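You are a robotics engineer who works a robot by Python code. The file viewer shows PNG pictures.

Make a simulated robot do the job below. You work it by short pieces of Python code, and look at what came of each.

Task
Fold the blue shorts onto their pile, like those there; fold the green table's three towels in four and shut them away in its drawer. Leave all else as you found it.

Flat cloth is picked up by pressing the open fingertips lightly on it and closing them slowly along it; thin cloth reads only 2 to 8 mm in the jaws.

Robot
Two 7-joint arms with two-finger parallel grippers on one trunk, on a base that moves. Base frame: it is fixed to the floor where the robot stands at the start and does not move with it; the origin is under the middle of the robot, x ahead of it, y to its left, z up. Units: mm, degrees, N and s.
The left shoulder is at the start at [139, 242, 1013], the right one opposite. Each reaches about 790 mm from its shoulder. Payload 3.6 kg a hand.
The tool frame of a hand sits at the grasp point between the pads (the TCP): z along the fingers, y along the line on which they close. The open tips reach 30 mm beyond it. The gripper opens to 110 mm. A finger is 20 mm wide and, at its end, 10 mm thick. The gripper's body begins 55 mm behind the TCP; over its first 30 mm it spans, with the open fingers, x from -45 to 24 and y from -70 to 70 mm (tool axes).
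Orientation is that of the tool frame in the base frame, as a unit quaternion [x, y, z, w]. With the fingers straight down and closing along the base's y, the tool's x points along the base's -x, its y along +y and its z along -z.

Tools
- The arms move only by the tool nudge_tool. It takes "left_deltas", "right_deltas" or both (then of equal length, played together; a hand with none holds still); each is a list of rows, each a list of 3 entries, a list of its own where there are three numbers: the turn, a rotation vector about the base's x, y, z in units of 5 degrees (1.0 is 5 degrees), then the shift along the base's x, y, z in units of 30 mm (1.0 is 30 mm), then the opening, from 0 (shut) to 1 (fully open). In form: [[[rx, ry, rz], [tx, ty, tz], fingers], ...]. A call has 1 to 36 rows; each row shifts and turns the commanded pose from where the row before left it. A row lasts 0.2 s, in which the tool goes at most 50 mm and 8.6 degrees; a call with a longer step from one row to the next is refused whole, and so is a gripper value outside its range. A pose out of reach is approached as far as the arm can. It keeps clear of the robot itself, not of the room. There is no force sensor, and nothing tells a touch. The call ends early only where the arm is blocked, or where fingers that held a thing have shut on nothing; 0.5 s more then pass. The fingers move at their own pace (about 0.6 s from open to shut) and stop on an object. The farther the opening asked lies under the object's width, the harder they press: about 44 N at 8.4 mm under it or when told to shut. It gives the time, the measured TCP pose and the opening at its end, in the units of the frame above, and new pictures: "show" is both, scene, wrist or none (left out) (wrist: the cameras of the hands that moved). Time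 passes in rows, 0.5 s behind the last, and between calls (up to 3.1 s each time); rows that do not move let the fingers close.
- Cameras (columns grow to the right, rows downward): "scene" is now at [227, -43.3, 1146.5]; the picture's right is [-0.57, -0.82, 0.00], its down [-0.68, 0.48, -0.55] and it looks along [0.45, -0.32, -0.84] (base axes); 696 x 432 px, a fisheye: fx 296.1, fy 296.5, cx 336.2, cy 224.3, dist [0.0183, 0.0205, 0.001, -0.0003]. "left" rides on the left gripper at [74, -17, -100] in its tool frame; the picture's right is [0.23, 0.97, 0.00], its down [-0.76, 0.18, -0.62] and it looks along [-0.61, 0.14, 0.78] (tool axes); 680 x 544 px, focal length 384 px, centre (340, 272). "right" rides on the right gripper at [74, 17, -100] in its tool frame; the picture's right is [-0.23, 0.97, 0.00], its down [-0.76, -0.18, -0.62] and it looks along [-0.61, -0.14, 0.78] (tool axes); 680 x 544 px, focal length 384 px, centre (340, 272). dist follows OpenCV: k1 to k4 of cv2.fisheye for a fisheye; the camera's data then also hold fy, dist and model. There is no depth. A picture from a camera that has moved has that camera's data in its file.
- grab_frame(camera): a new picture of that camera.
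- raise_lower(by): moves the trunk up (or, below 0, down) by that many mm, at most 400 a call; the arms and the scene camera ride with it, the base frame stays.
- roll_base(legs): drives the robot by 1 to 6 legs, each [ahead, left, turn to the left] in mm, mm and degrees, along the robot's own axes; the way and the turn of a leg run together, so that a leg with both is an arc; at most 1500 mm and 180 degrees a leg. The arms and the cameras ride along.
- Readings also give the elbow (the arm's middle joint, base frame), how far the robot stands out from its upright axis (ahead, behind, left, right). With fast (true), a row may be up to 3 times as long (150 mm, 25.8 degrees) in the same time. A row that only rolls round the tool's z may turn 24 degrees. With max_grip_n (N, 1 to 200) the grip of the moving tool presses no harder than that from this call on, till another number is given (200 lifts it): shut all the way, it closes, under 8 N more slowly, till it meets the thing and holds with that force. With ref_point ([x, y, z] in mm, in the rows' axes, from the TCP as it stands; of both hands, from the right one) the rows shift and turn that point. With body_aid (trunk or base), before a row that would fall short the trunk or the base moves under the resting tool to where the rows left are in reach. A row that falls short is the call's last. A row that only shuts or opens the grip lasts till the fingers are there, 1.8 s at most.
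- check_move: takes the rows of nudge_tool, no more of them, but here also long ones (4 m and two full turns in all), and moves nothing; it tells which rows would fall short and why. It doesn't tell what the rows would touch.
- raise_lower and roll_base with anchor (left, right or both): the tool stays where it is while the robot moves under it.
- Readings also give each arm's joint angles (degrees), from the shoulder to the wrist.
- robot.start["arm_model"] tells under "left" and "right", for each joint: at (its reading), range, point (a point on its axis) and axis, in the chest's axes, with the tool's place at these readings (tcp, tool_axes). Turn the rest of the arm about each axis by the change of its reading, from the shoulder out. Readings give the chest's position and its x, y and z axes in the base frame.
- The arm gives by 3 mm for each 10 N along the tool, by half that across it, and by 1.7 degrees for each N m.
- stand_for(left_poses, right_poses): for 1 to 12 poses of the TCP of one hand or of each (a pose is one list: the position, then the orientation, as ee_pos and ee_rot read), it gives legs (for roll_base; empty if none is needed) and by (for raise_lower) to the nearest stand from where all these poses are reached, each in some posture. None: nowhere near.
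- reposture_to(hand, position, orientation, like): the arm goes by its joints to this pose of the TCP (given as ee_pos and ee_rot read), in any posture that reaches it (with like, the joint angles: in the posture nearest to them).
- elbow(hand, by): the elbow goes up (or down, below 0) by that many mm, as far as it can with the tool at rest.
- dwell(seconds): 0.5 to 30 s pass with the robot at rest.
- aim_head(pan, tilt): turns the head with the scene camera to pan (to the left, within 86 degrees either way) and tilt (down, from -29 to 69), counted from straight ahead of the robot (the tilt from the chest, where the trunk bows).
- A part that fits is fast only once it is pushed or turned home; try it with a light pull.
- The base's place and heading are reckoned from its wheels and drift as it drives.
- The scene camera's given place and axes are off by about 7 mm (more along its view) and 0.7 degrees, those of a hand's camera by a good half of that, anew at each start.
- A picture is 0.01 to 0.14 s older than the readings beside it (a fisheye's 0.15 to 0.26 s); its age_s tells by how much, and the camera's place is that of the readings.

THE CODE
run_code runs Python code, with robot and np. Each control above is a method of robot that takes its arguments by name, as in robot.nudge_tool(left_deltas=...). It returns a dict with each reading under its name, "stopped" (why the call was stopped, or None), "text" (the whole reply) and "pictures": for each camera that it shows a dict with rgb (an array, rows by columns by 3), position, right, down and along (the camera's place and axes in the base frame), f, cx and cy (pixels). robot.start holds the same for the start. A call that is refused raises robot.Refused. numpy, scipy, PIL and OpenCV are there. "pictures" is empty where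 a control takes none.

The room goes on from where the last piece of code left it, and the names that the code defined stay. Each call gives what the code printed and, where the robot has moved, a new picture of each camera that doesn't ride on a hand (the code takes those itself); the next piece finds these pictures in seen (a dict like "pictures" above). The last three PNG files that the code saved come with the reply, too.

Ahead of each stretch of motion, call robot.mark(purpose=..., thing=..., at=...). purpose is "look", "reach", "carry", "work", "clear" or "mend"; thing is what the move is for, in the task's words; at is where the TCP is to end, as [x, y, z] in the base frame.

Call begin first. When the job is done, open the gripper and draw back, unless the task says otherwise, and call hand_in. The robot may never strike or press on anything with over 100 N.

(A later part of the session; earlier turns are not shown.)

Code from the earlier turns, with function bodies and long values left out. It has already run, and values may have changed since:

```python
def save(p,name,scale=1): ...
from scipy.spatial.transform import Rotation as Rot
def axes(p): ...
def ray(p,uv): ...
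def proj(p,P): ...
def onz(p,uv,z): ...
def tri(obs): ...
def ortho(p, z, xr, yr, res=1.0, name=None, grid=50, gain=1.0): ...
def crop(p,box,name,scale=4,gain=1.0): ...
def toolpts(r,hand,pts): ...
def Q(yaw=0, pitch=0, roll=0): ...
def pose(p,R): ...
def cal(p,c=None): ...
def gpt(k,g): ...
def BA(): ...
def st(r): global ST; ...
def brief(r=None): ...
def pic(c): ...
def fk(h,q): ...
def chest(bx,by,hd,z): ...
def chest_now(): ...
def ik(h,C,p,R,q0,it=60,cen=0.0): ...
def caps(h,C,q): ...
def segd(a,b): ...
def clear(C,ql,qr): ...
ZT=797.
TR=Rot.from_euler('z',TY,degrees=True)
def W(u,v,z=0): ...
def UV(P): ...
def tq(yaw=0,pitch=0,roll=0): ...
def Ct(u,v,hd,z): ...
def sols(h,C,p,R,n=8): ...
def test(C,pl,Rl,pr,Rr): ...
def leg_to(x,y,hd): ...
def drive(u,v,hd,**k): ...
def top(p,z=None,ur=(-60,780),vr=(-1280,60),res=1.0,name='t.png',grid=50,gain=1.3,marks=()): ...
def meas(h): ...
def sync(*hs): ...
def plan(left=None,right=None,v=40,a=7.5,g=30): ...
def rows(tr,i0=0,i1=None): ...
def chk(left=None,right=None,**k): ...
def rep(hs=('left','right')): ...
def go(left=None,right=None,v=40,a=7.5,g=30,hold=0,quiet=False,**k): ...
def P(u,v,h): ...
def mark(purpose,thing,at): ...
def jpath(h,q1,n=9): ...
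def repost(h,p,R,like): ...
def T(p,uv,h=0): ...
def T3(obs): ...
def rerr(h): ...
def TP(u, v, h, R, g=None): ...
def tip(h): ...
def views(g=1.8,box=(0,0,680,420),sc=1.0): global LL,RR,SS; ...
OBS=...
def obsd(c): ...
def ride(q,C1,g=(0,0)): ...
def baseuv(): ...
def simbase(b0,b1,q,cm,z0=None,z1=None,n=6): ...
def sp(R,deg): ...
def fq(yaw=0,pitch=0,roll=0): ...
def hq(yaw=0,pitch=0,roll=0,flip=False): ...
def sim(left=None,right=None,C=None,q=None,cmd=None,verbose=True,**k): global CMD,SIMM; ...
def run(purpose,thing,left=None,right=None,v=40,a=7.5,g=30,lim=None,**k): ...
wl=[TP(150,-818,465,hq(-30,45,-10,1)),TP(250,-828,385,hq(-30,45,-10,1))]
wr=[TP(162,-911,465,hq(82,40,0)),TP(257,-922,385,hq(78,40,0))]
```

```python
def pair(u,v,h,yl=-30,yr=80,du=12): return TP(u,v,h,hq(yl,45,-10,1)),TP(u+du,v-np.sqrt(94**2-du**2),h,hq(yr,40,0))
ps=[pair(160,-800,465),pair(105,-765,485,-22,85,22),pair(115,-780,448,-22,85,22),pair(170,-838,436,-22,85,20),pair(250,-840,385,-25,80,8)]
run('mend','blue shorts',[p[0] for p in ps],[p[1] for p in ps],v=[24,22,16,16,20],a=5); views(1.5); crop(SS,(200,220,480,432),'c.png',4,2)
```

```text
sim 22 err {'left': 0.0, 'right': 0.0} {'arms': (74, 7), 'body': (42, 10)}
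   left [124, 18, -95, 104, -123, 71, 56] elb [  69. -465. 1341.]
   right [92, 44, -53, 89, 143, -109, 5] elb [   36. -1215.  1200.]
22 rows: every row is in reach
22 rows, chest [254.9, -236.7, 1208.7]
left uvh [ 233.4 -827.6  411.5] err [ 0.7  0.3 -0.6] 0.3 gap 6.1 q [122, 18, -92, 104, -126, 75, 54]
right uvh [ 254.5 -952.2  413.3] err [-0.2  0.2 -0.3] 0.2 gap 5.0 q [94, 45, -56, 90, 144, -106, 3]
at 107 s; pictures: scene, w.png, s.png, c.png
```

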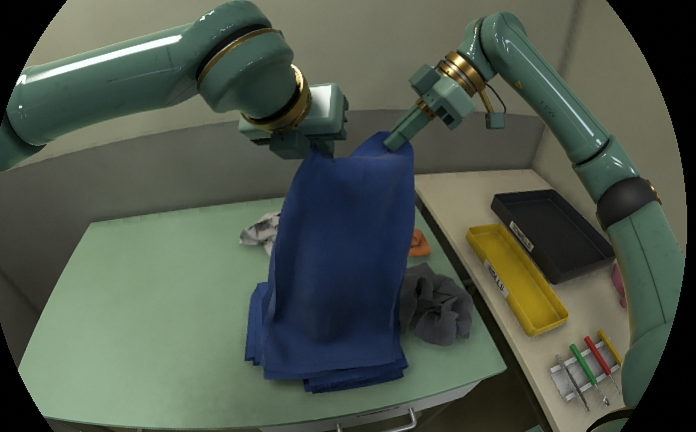

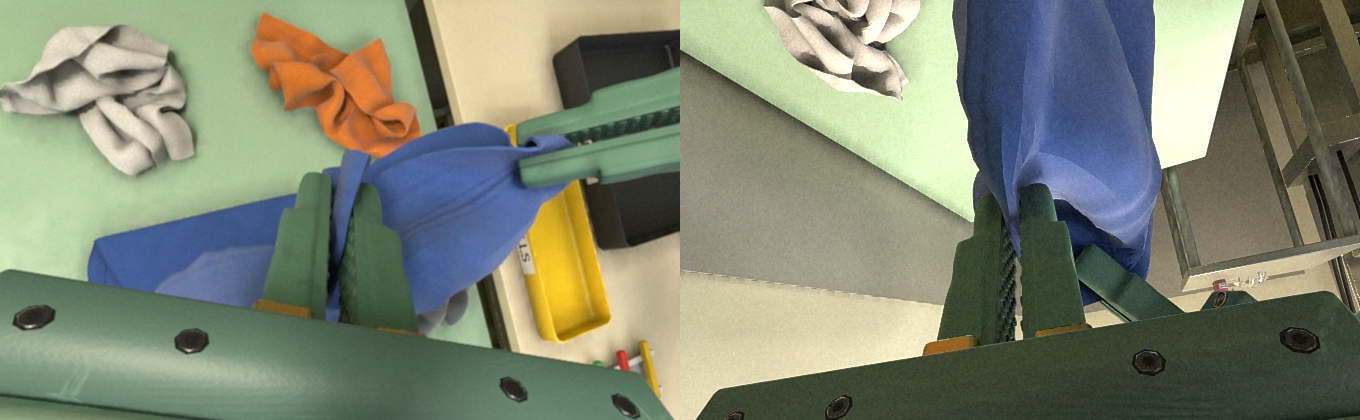

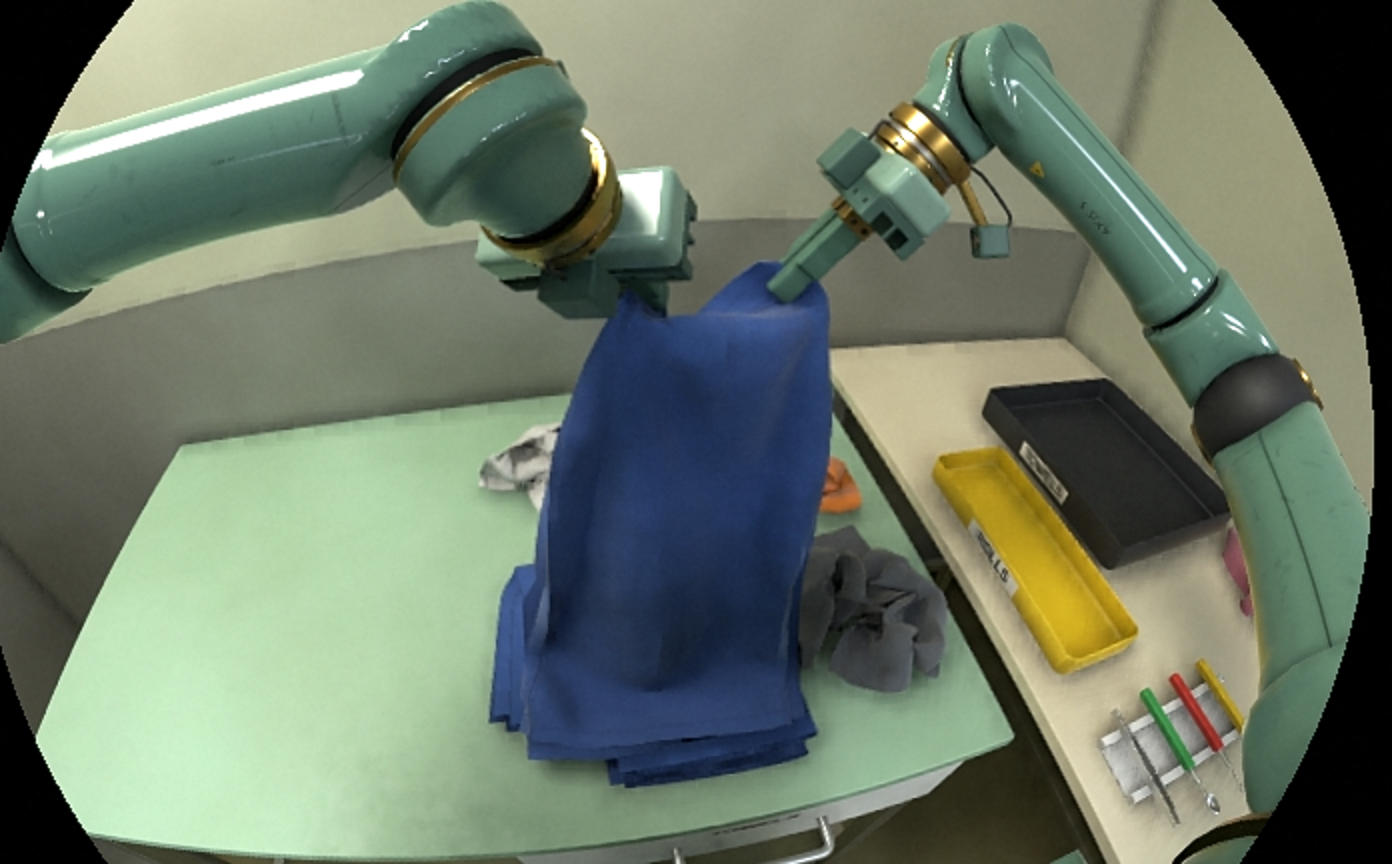

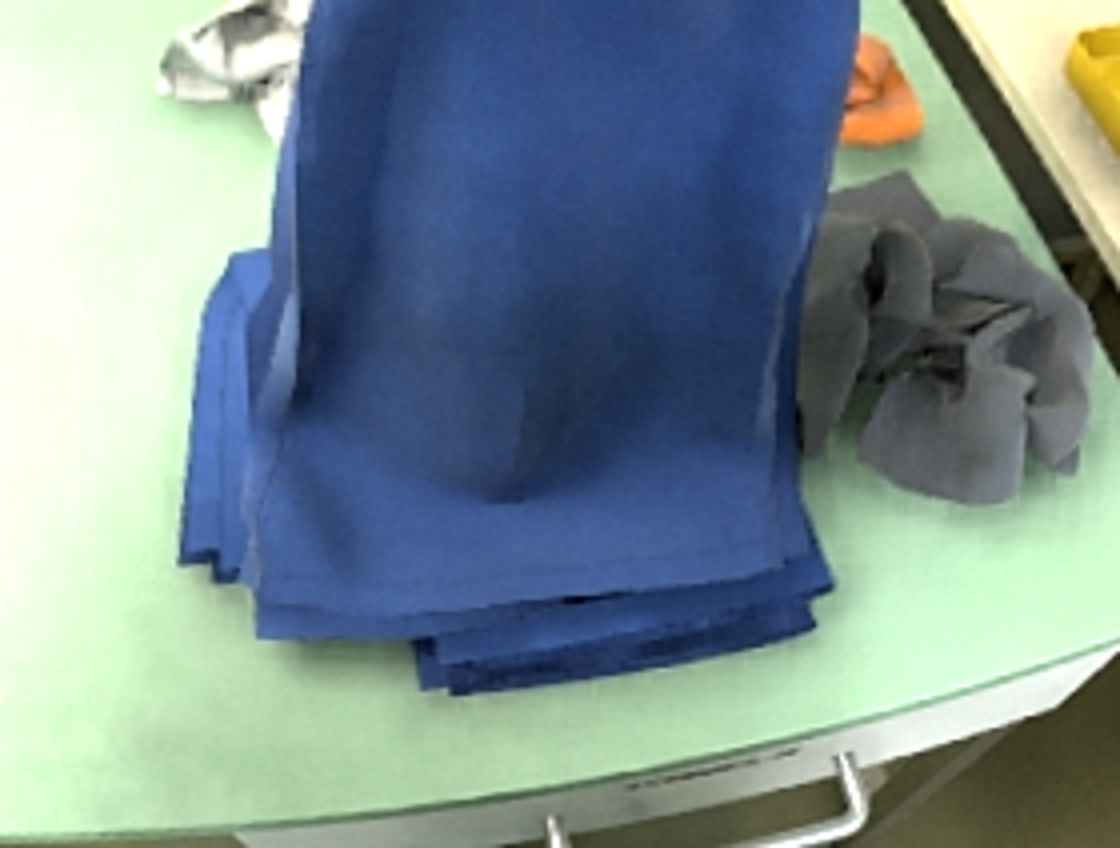

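```python
print(T(SS,[(264,379),(403,359),(264,369),(396,362),(400,330)],35))
ps=[pair(300,-812,380,-28,80,3),pair(345,-812,325,-35,80,2),pair(365,-815,280,-45,82,2)]
run('work','blue shorts',[p[0] for p in ps],[p[1] for p in ps],v=18,a=5); views(1.5); top(SS,ZT+35,(0,450),(-1100,-550),0.6,'t.png',gain=2);
```

```text
[[  83.4 -691.7]
 [  79.3 -958.9]
 [ 104.1 -692.8]
 [  76.4 -943.6]
 [ 143.9 -972.7]]
sim 11 err {'left': 0.0, 'right': 0.0} {'arms': (73, 2)}
   left [103, 20, -93, 78, -102, 51, 5] elb [  98. -457. 1234.]
   right [84, 24, -48, 57, 127, -109, -19] elb [   84. -1125.  1158.]
11 rows: every row is in reach
11 rows, chest [254.3, -236.6, 1208.9]
left uvh [ 352.3 -797.6  307.4] err [-0.5  0.1  0.3] 0.5 gap 6.1 q [101, 20, -90, 78, -106, 54, 6]
right uvh [ 363.7 -926.9  309.1] err [-0.6  0.8  0.5] 0.2 gap 5.0 q [87, 26, -56, 57, 131, -104, -21]
at 111 s; pictures: scene, w.png, s.png, t.png
```

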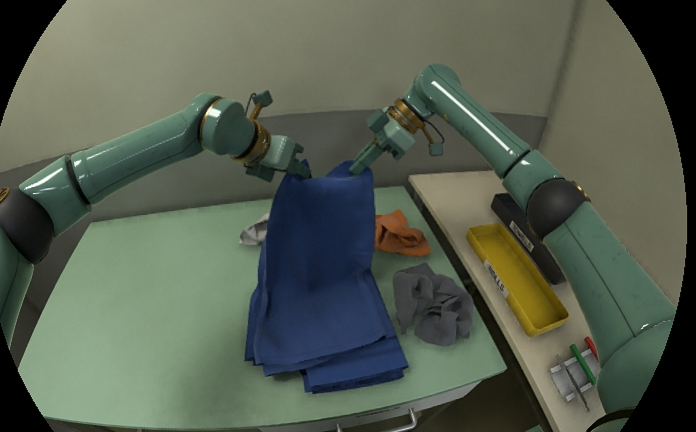

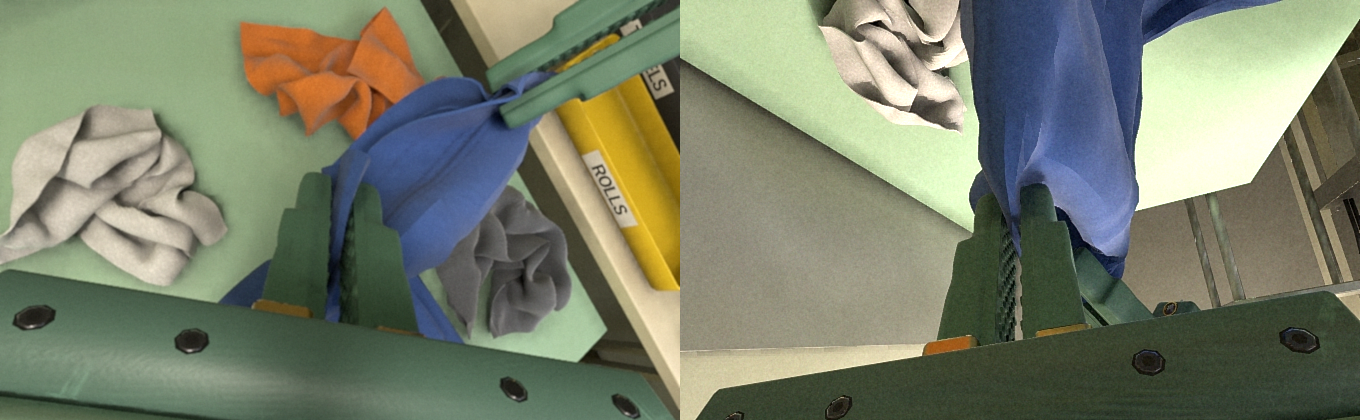

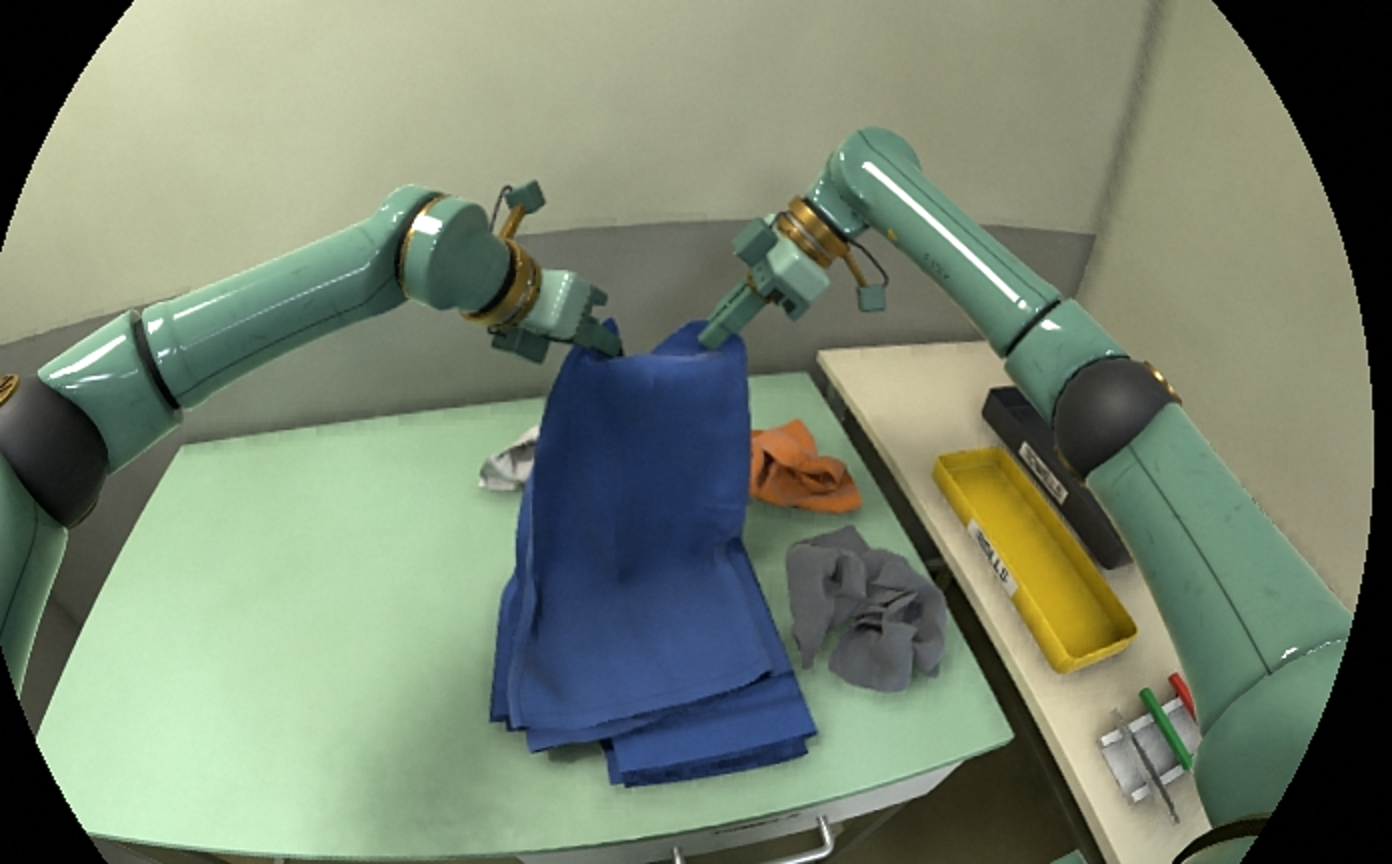

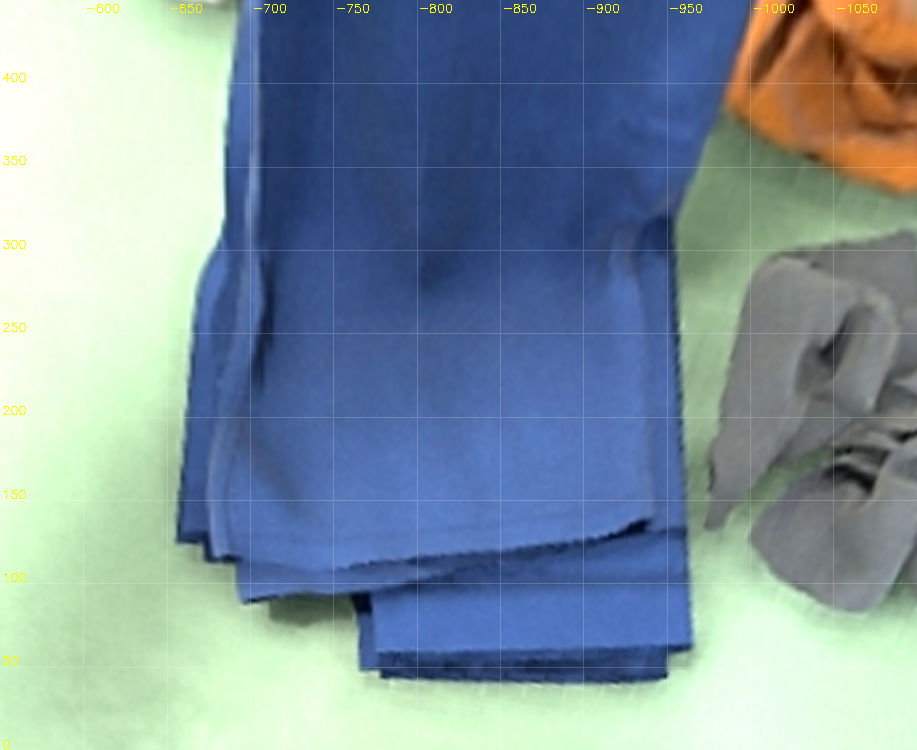

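```python
ps=[pair(378,-834,290,-45,80,-12),pair(310,-828,268,-60,85,-4),pair(212,-824,232,-78,92,0),pair(138,-822,155,-92,100,0),pair(98,-822,80,-100,105,0)]
run('work','blue shorts',[p[0] for p in ps],[p[1] for p in ps],v=[14,22,24,24,20],a=5); views(1.5); top(SS,ZT+50,(0,450),(-1100,-550),0.6,'t.png',gain=2);
```

```text
sim 19 err {'left': 0.0, 'right': 0.0} {'arms': (75, 1), 'bench': (35, 19), 'table': (105, 19)}
   left [75, 29, -94, 103, -92, 52, -50] elb [  59. -406. 1096.]
   right [39, 51, -47, 114, 118, -89, -34] elb [  -79. -1247.  1037.]
19 rows: every row is in reach
19 rows, chest [254.6, -237.0, 1208.2]
left uvh [ 104.3 -804.8  108. ] err [-0.8 -2.7  0.9] 0.6 gap 6.1 q [76, 29, -96, 104, -91, 50, -49]
right uvh [ 101.5 -931.1  109.2] err [-1.4  3.2  0.6] 0.5 gap 5.0 q [44, 54, -54, 114, 118, -83, -36]
at 115 s; pictures: scene, w.png, s.png, t.png
```

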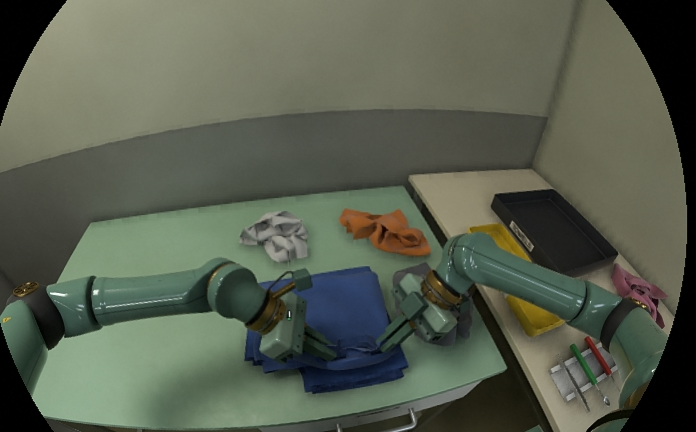

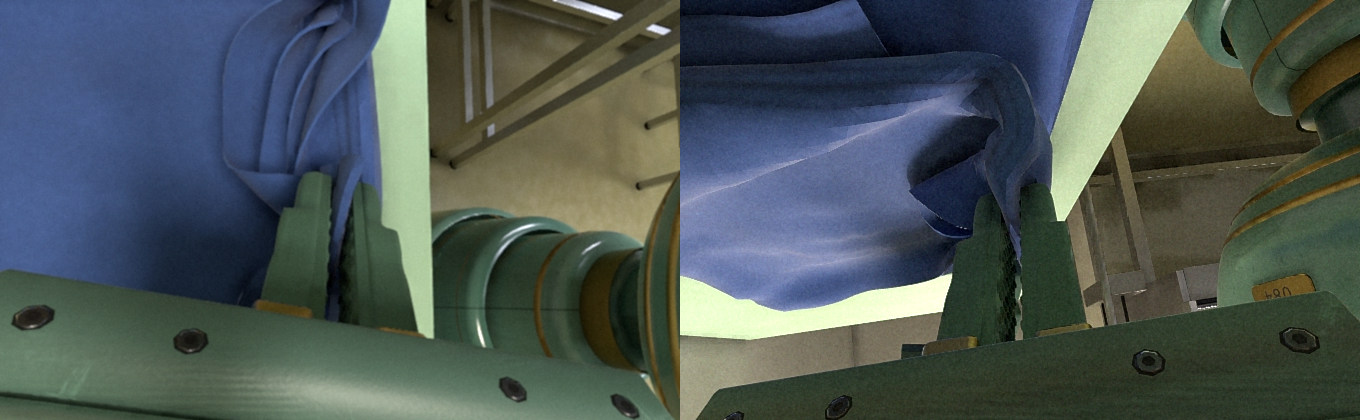

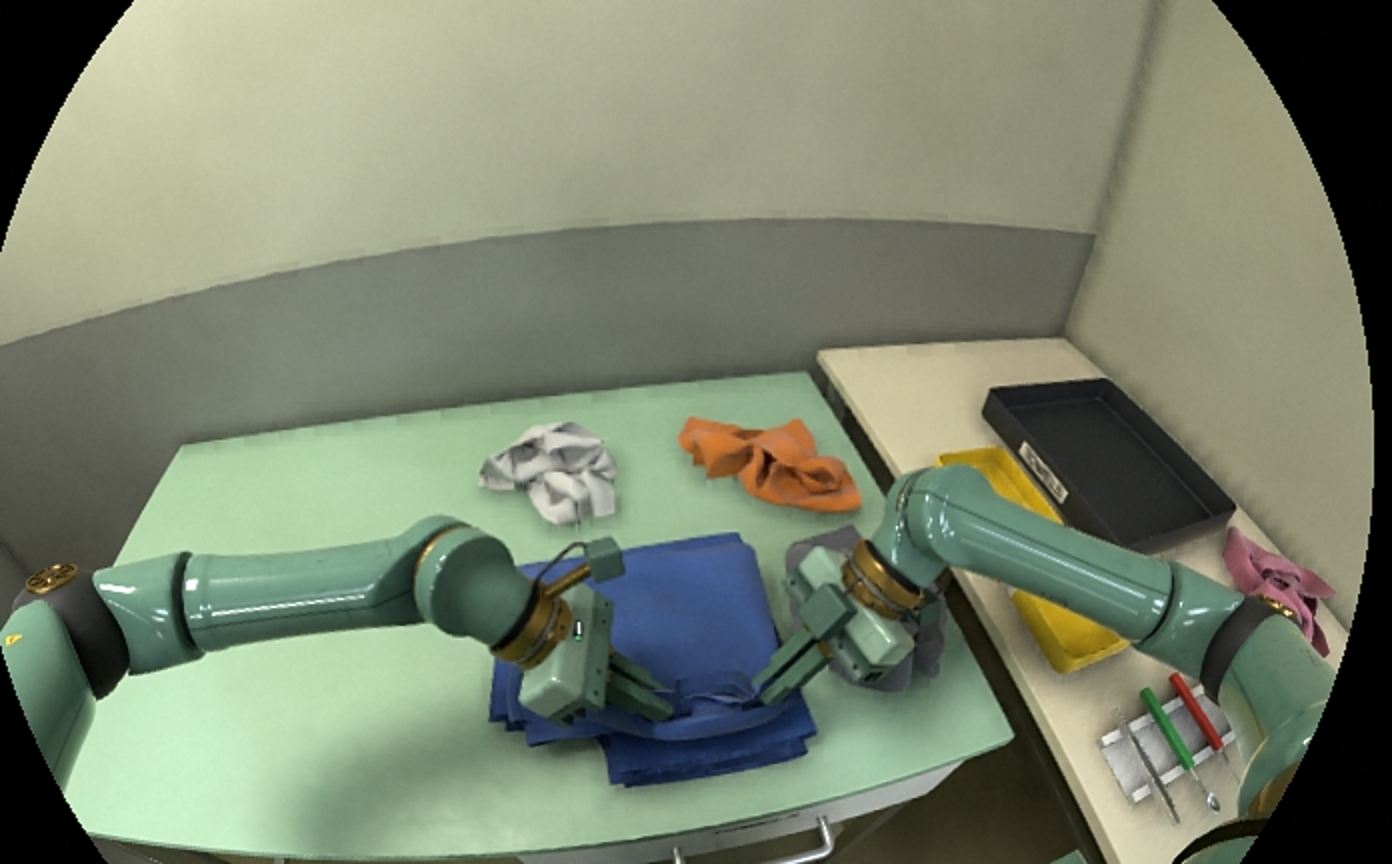

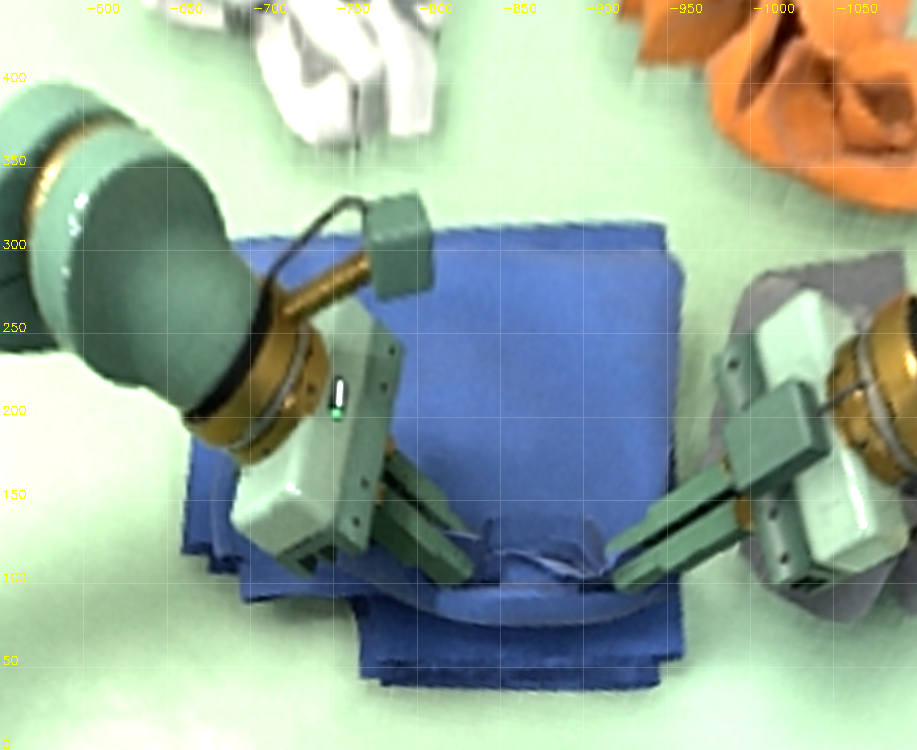

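```python
OBS['bench']=([-1200,-2000,0],[900,-1205,890])
def tilt(R,deg): return Rot.from_rotvec(TR.apply([0,1,0])*np.radians(-deg))*R
Rl=tilt(hq(-100,45,-10,1),48);Rr=tilt(hq(105,40,0),45)
wl=[TP(98,-826,74,Rl)];wr=[TP(98,-912,74,Rr)]
run('work','blue shorts',wl,wr,v=14,a=6); views(1.5)
```

```text
sim 8 err {'left': 48.5, 'right': 0.0} {'arms': (70, 7), 'body': (114, 8), 'bench': (97, 8), 'table': (77, 8)}
   left [52, 33, -84, 126, -163, 61, -34] elb [  -7. -389. 1011.]
   right [14, 61, -42, 135, 56, -47, -49] elb [ -165. -1281.  1043.]
8 rows: every row is in reach
8 rows, chest [254.4, -236.9, 1207.6]
left uvh [  86.8 -806.5   97.9] err [-0.7 -0.4  0.4] 0.5 gap 5.9 q [101, 16, -136, 126, 8, -50, -115]
right uvh [  84.  -928.6   97.6] err [-1.5  1.7  1.2] 0.6 gap 5.0 q [15, 62, -43, 136, 57, -48, -49]
at 119 s; pictures: scene, w.png, s.png
```

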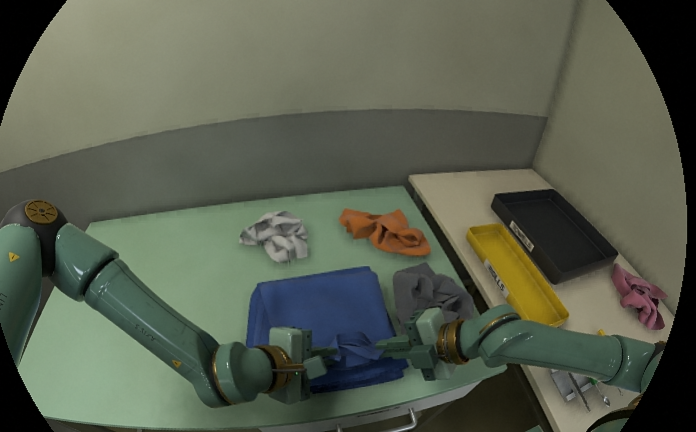

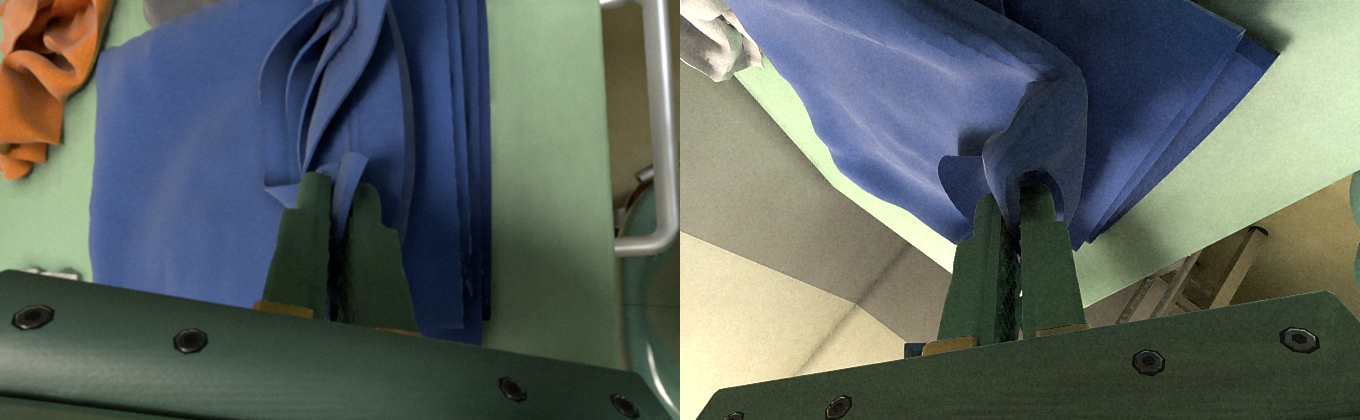

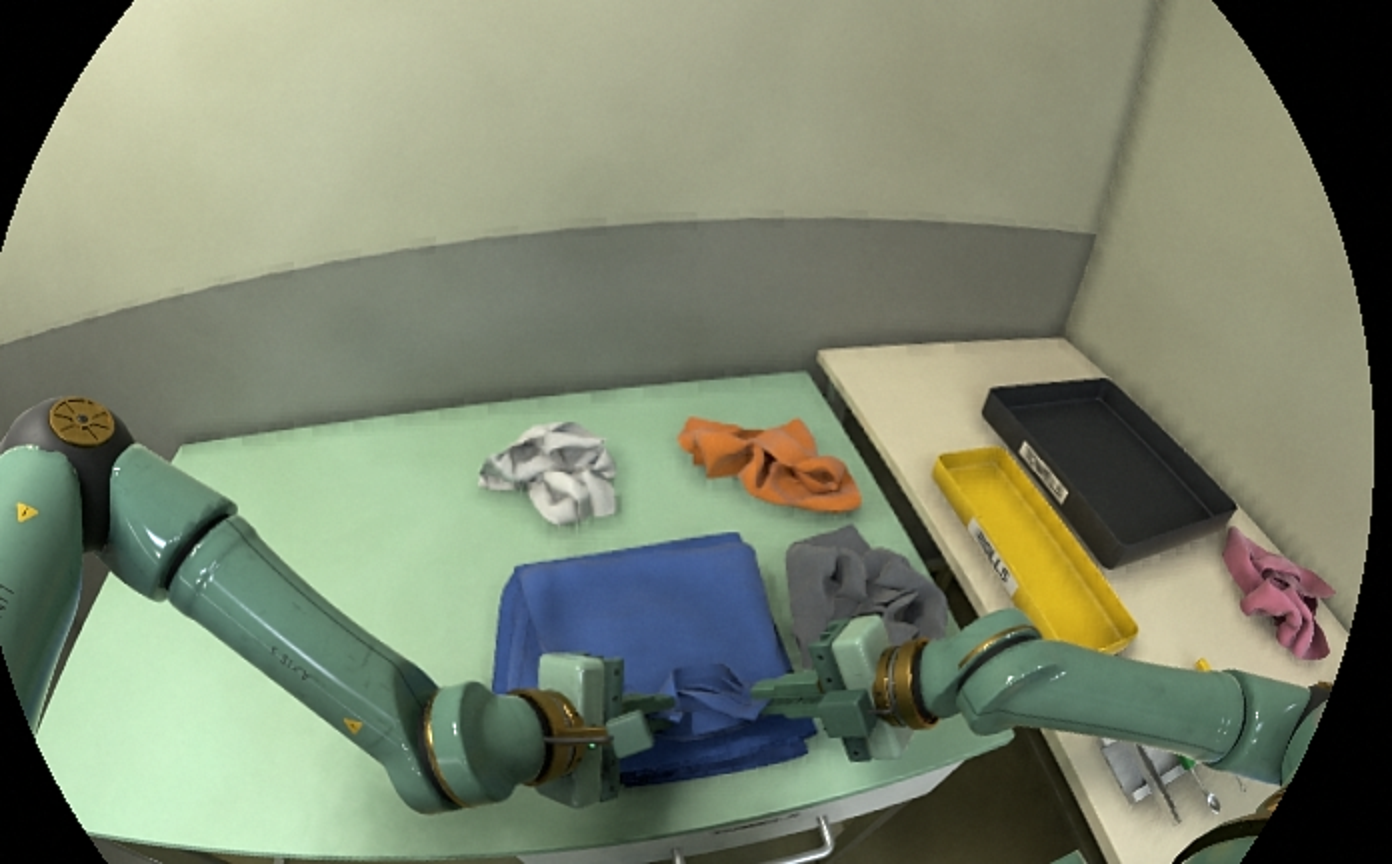

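```python
wl=[TP(88,-824,70,Rl,32),TP(62,-785,76,Rl,44),TP(60,-720,125,Rl,50)];wr=[TP(88,-914,70,Rr,32),TP(62,-950,76,Rr,44),TP(75,-985,135,tilt(hq(105,35,0),30),50)]
run('clear','blue shorts',wl,wr,v=[12,16,30],g=14); views(1.5); top(SS,ZT+45,(0,450),(-1100,-550),0.6,'t.png',gain=2);
```

```text
sim 9 err {'left': 21.6, 'right': 0.0} {'arms': (69, 0), 'body': (86, 6), 'bench': (89, 7), 'table': (70, 2)}
   left [99, 49, -131, 143, 16, -45, -147] elb [  16. -312. 1192.]
   right [22, 83, -36, 141, 89, -51, -49] elb [ -171. -1324.  1158.]
9 rows: left hand would fall short: row 9 (row 9: joint 4 at its end (1 is at the shoulder); short by 11.0 mm and 0.0 degrees; the last pose is in reach with the trunk moved by 50.0 mm; with body_aid the robot looks for a place from which the rows are in reach)
Traceback (most recent call last):
  File "code54", line 2, in <module>
    run('clear','blue shorts',wl,wr,v=[12,16,30],g=14); views(1.5); top(SS,ZT+45,(0,450),(-1100,-550),0.6,'t.png',gain=2);
    ~~~^^^^^^^^^^^^^^^^^^^^^^^^^^^^^^^^^^^^^^^^^^^^^^^
  File "code44", line 28, in run
    if 'short' in chk(left,right,v=v,a=a,g=g)['text']: raise RuntimeError('not moved, out of reach')
                                                       ^^^^^^^^^^^^^^^^^^^^^^^^^^^^^^^^^^^^^^^^^^^^^
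RuntimeError: not moved, out of reach
at 119 s; pictures: scene
```

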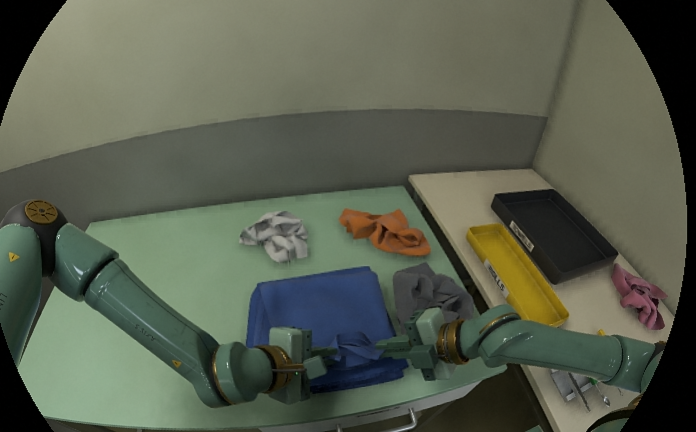

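```python
wl=[TP(88,-824,70,Rl,32),TP(62,-785,76,Rl,44),TP(130,-690,130,Rl,50)];wr=[TP(88,-914,70,Rr,32),TP(62,-950,76,Rr,44),TP(110,-1010,150,tilt(hq(105,30,0),25),50)]
run('clear','blue shorts',wl,wr,v=[12,16,30],g=14); views(1.5); top(SS,ZT+45,(0,450),(-1100,-550),0.6,'t.png',gain=2);
```

```text
sim 10 err {'left': 0.0, 'right': 0.0} {'arms': (69, 0), 'body': (86, 5), 'bench': (87, 6), 'table': (70, 2)}
   left [113, 49, -139, 134, 11, -24, -148] elb [  11. -310. 1242.]
   right [32, 78, -35, 134, 102, -68, -45] elb [ -152. -1318.  1141.]
10 rows: every row is in reach
10 rows, chest [254.5, -236.6, 1208.9]
left uvh [ 120.2 -670.3  153.3] err [ 0.7 -0.2 -0.2] 0.0 gap 50.9 q [114, 48, -141, 134, 7, -24, -143]
right uvh [  102.4 -1023.3   178.5] err [-0.3  0.9  0.4] 0.3 gap 51.0 q [31, 78, -35, 134, 102, -68, -45]
at 122 s; pictures: scene, w.png, s.png, t.png
```

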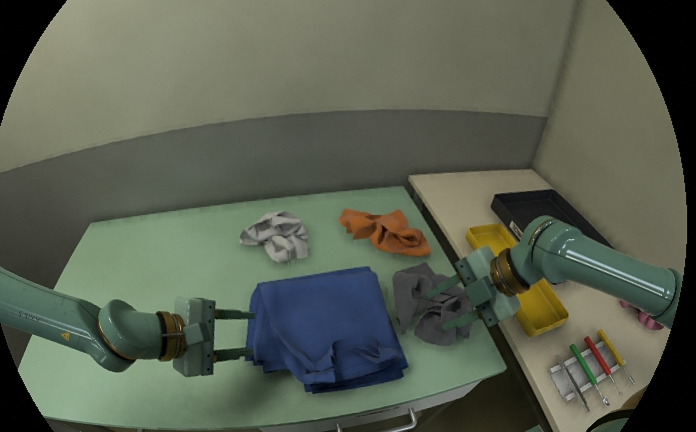

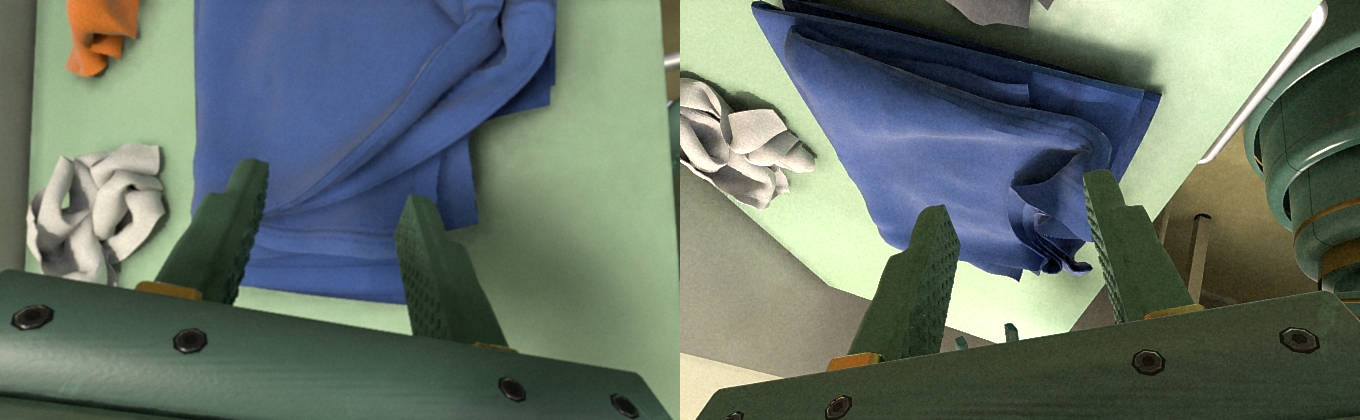

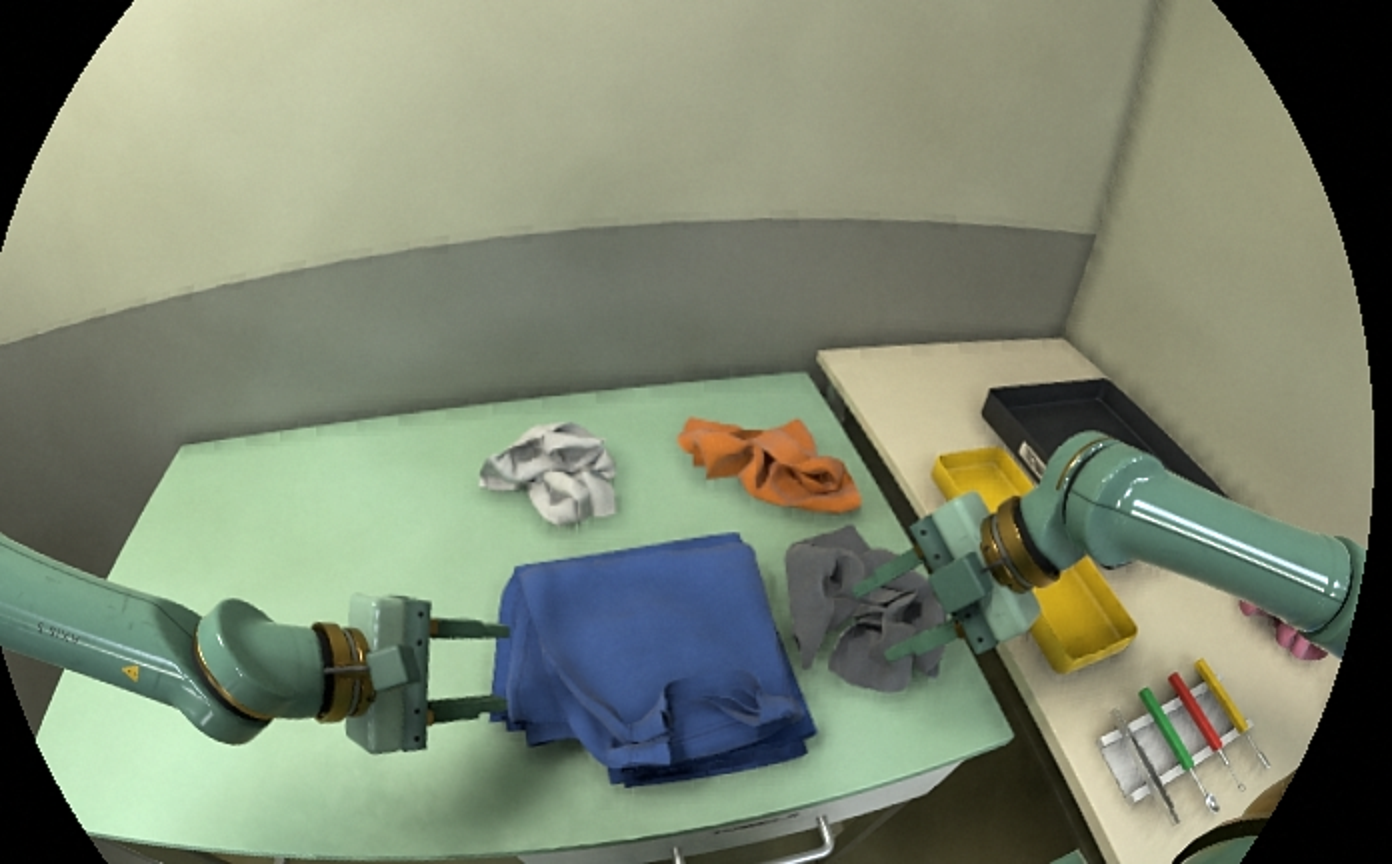

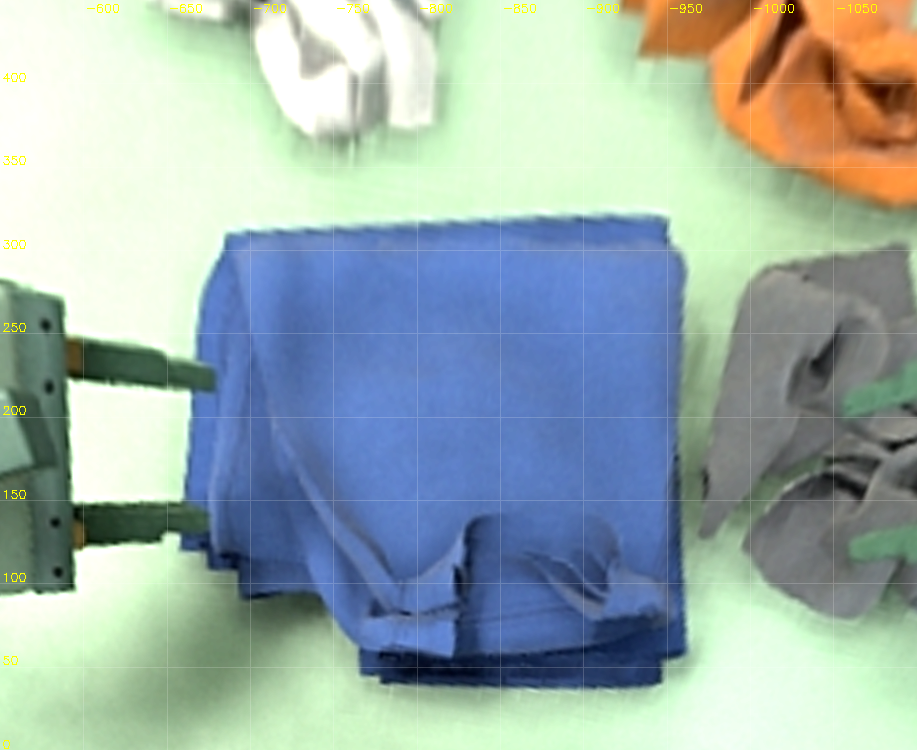

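```python
print(T3([(SS,(334,341)),(RR,(331,187))]),T3([(SS,(378,337)),(RR,(331,187))]))
wr=[TP(170,-900,120,hq(35,10,0),36),TP(165,-865,62,hq(10,5,0),40),TP(115,-865,60,hq(5,5,0),56),TP(65,-865,55,hq(0,5,0),100),TP(20,-865,52,hq(0,5,0),110),TP(20,-900,110,hq(0,5,0),80)]
run('work','blue shorts',None,wr,v=[40,25,14,12,14,30],g=16); views(1.5); top(SS,ZT+45,(-30,420),(-1100,-550),0.6,'t.png',gain=2);
```

```text
(array([ 147.4, -835.7,   27.8]), [2.0, 2.0]) (array([ 125.2, -913.2,   76. ]), [6.5, 6.5])
sim 28 err {'right': 0.0} {'arms': (87, 17), 'body': (68, 26), 'table': (116, 25)}
   right [82, 38, -96, 142, 102, -111, 141] elb [   48. -1186.  1136.]
28 rows: every row is in reach
28 rows, chest [254.3, -236.8, 1207.6]
right uvh [  15.9 -899.9  140.7] err [-1.5  0.1  0.5] 0.4 gap 79.8 q [71, 38, -85, 143, 107, -125, 144]
at 128 s; pictures: scene, w.png, s.png, t.png
```

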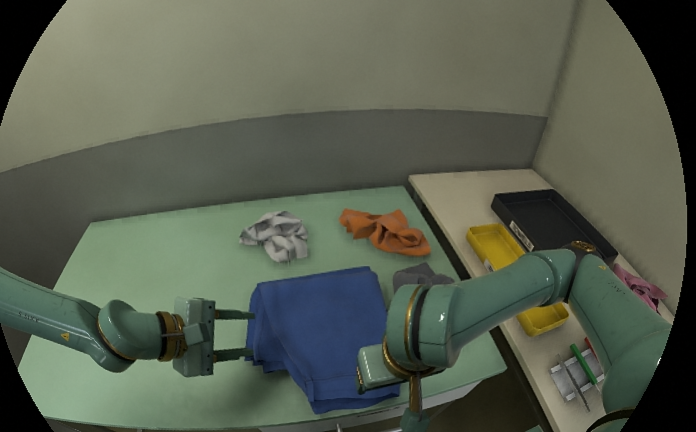

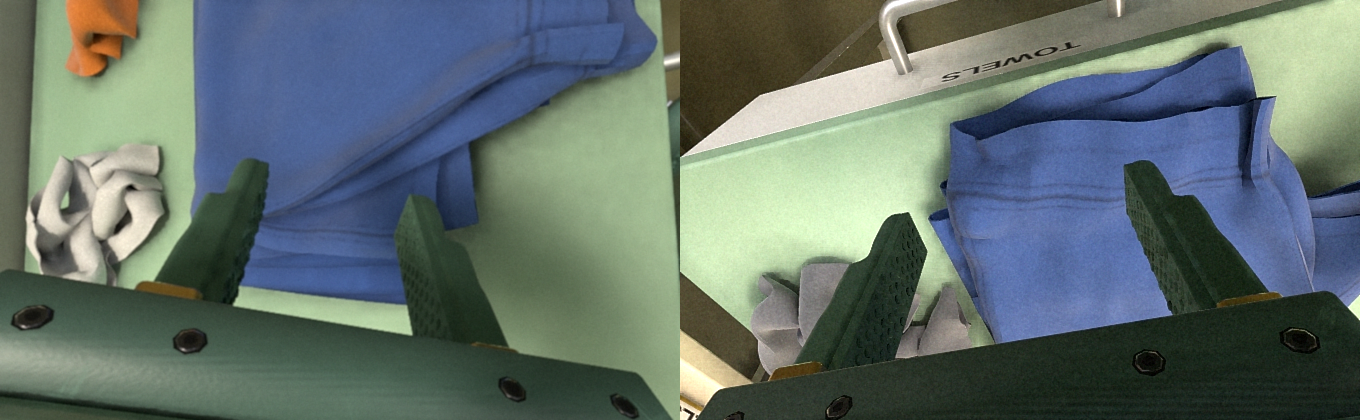

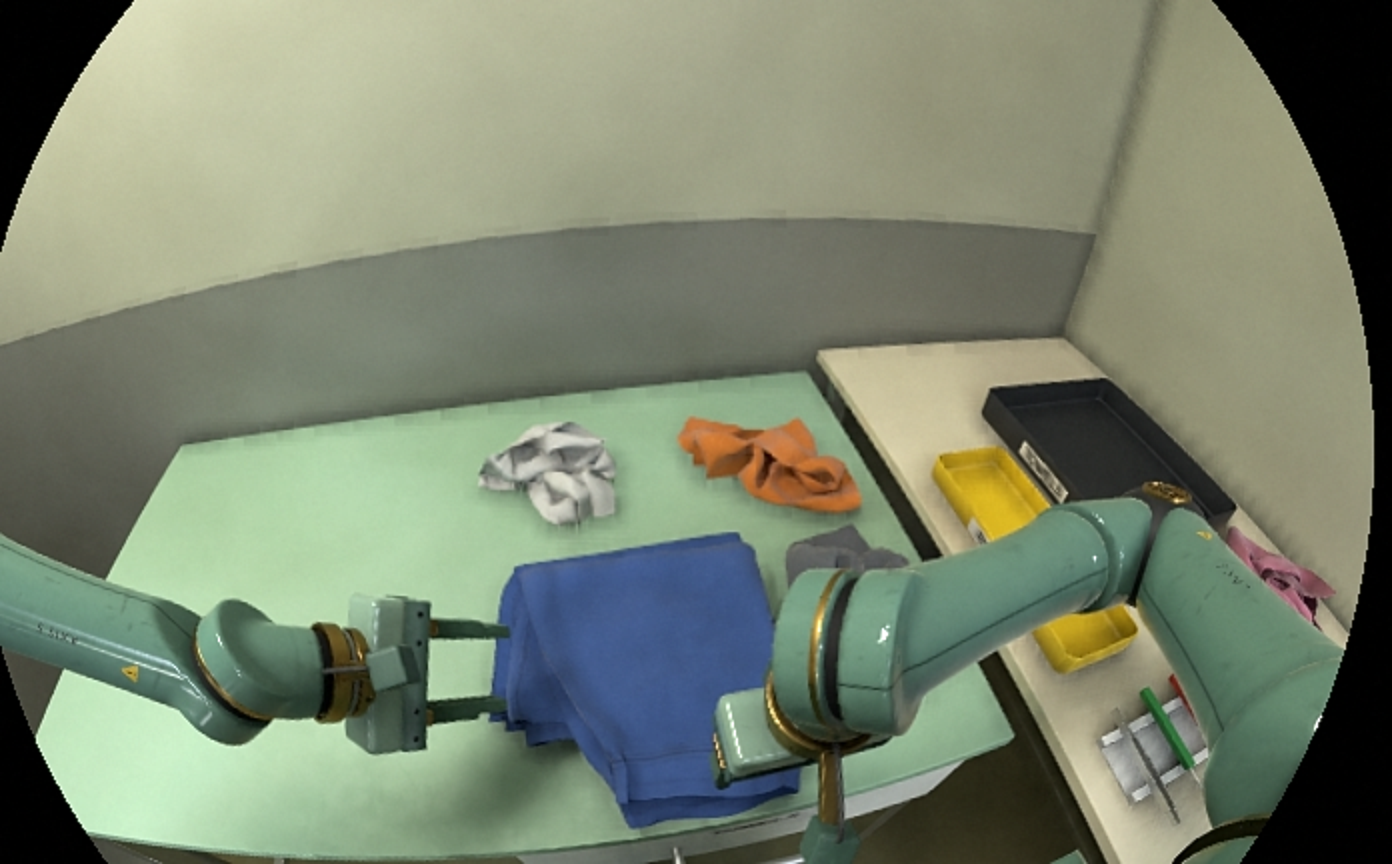

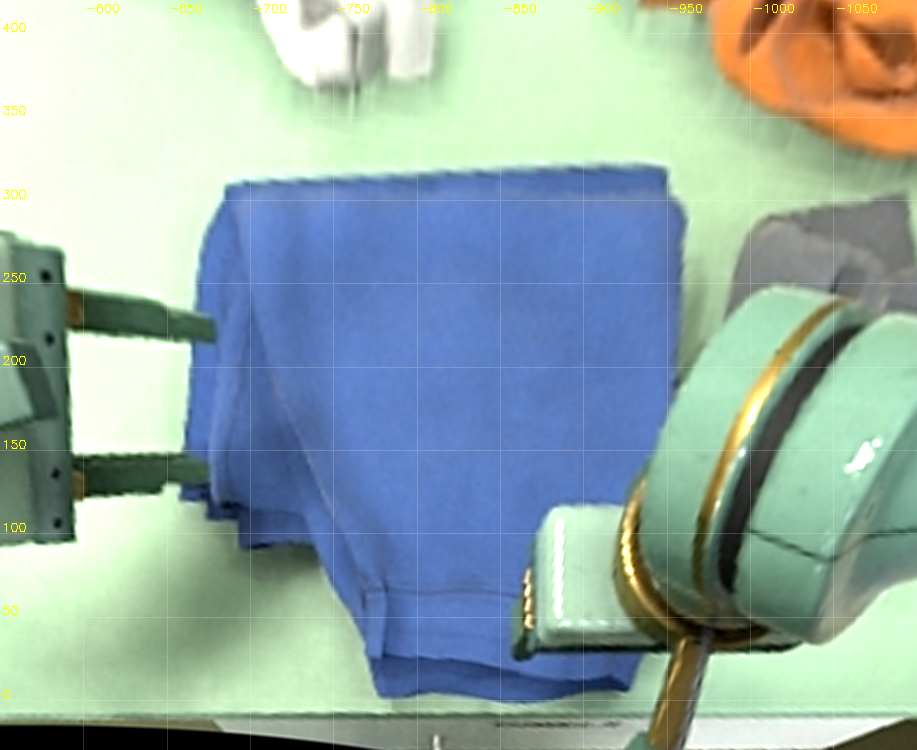

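```python
print('lowL',T3([(SS,(315,413)),(RR,(561,46)),(LL,(657,40))]),'topL',T3([(SS,(309,401)),(RR,(595,97)),(LL,(613,66))]),'R',T3([(SS,(399,396)),(RR,(271,123))]))
print('pile corners',T(RR,[(260,183),(248,216)],22))
top(RR,ZT+25,(-40,200),(-1050,-650),0.4,'t.png',gain=2);top(LL,ZT+45,(-40,400),(-950,-600),0.5,'t2.png',gain=2);
```

```text
lowL (array([  10.5, -779.5,   20. ]), [2.8, 1.7, 1.4]) topL (array([  31.6, -768.1,   34.1]), [1.8, 2.1, 2.2]) R (array([  10.9, -932.2,   25.7]), [0.3, 0.3])
pile corners [[  45.8 -952.6]
 [  66.8 -969. ]]
at 128 s; pictures: t.png, t2.png
```

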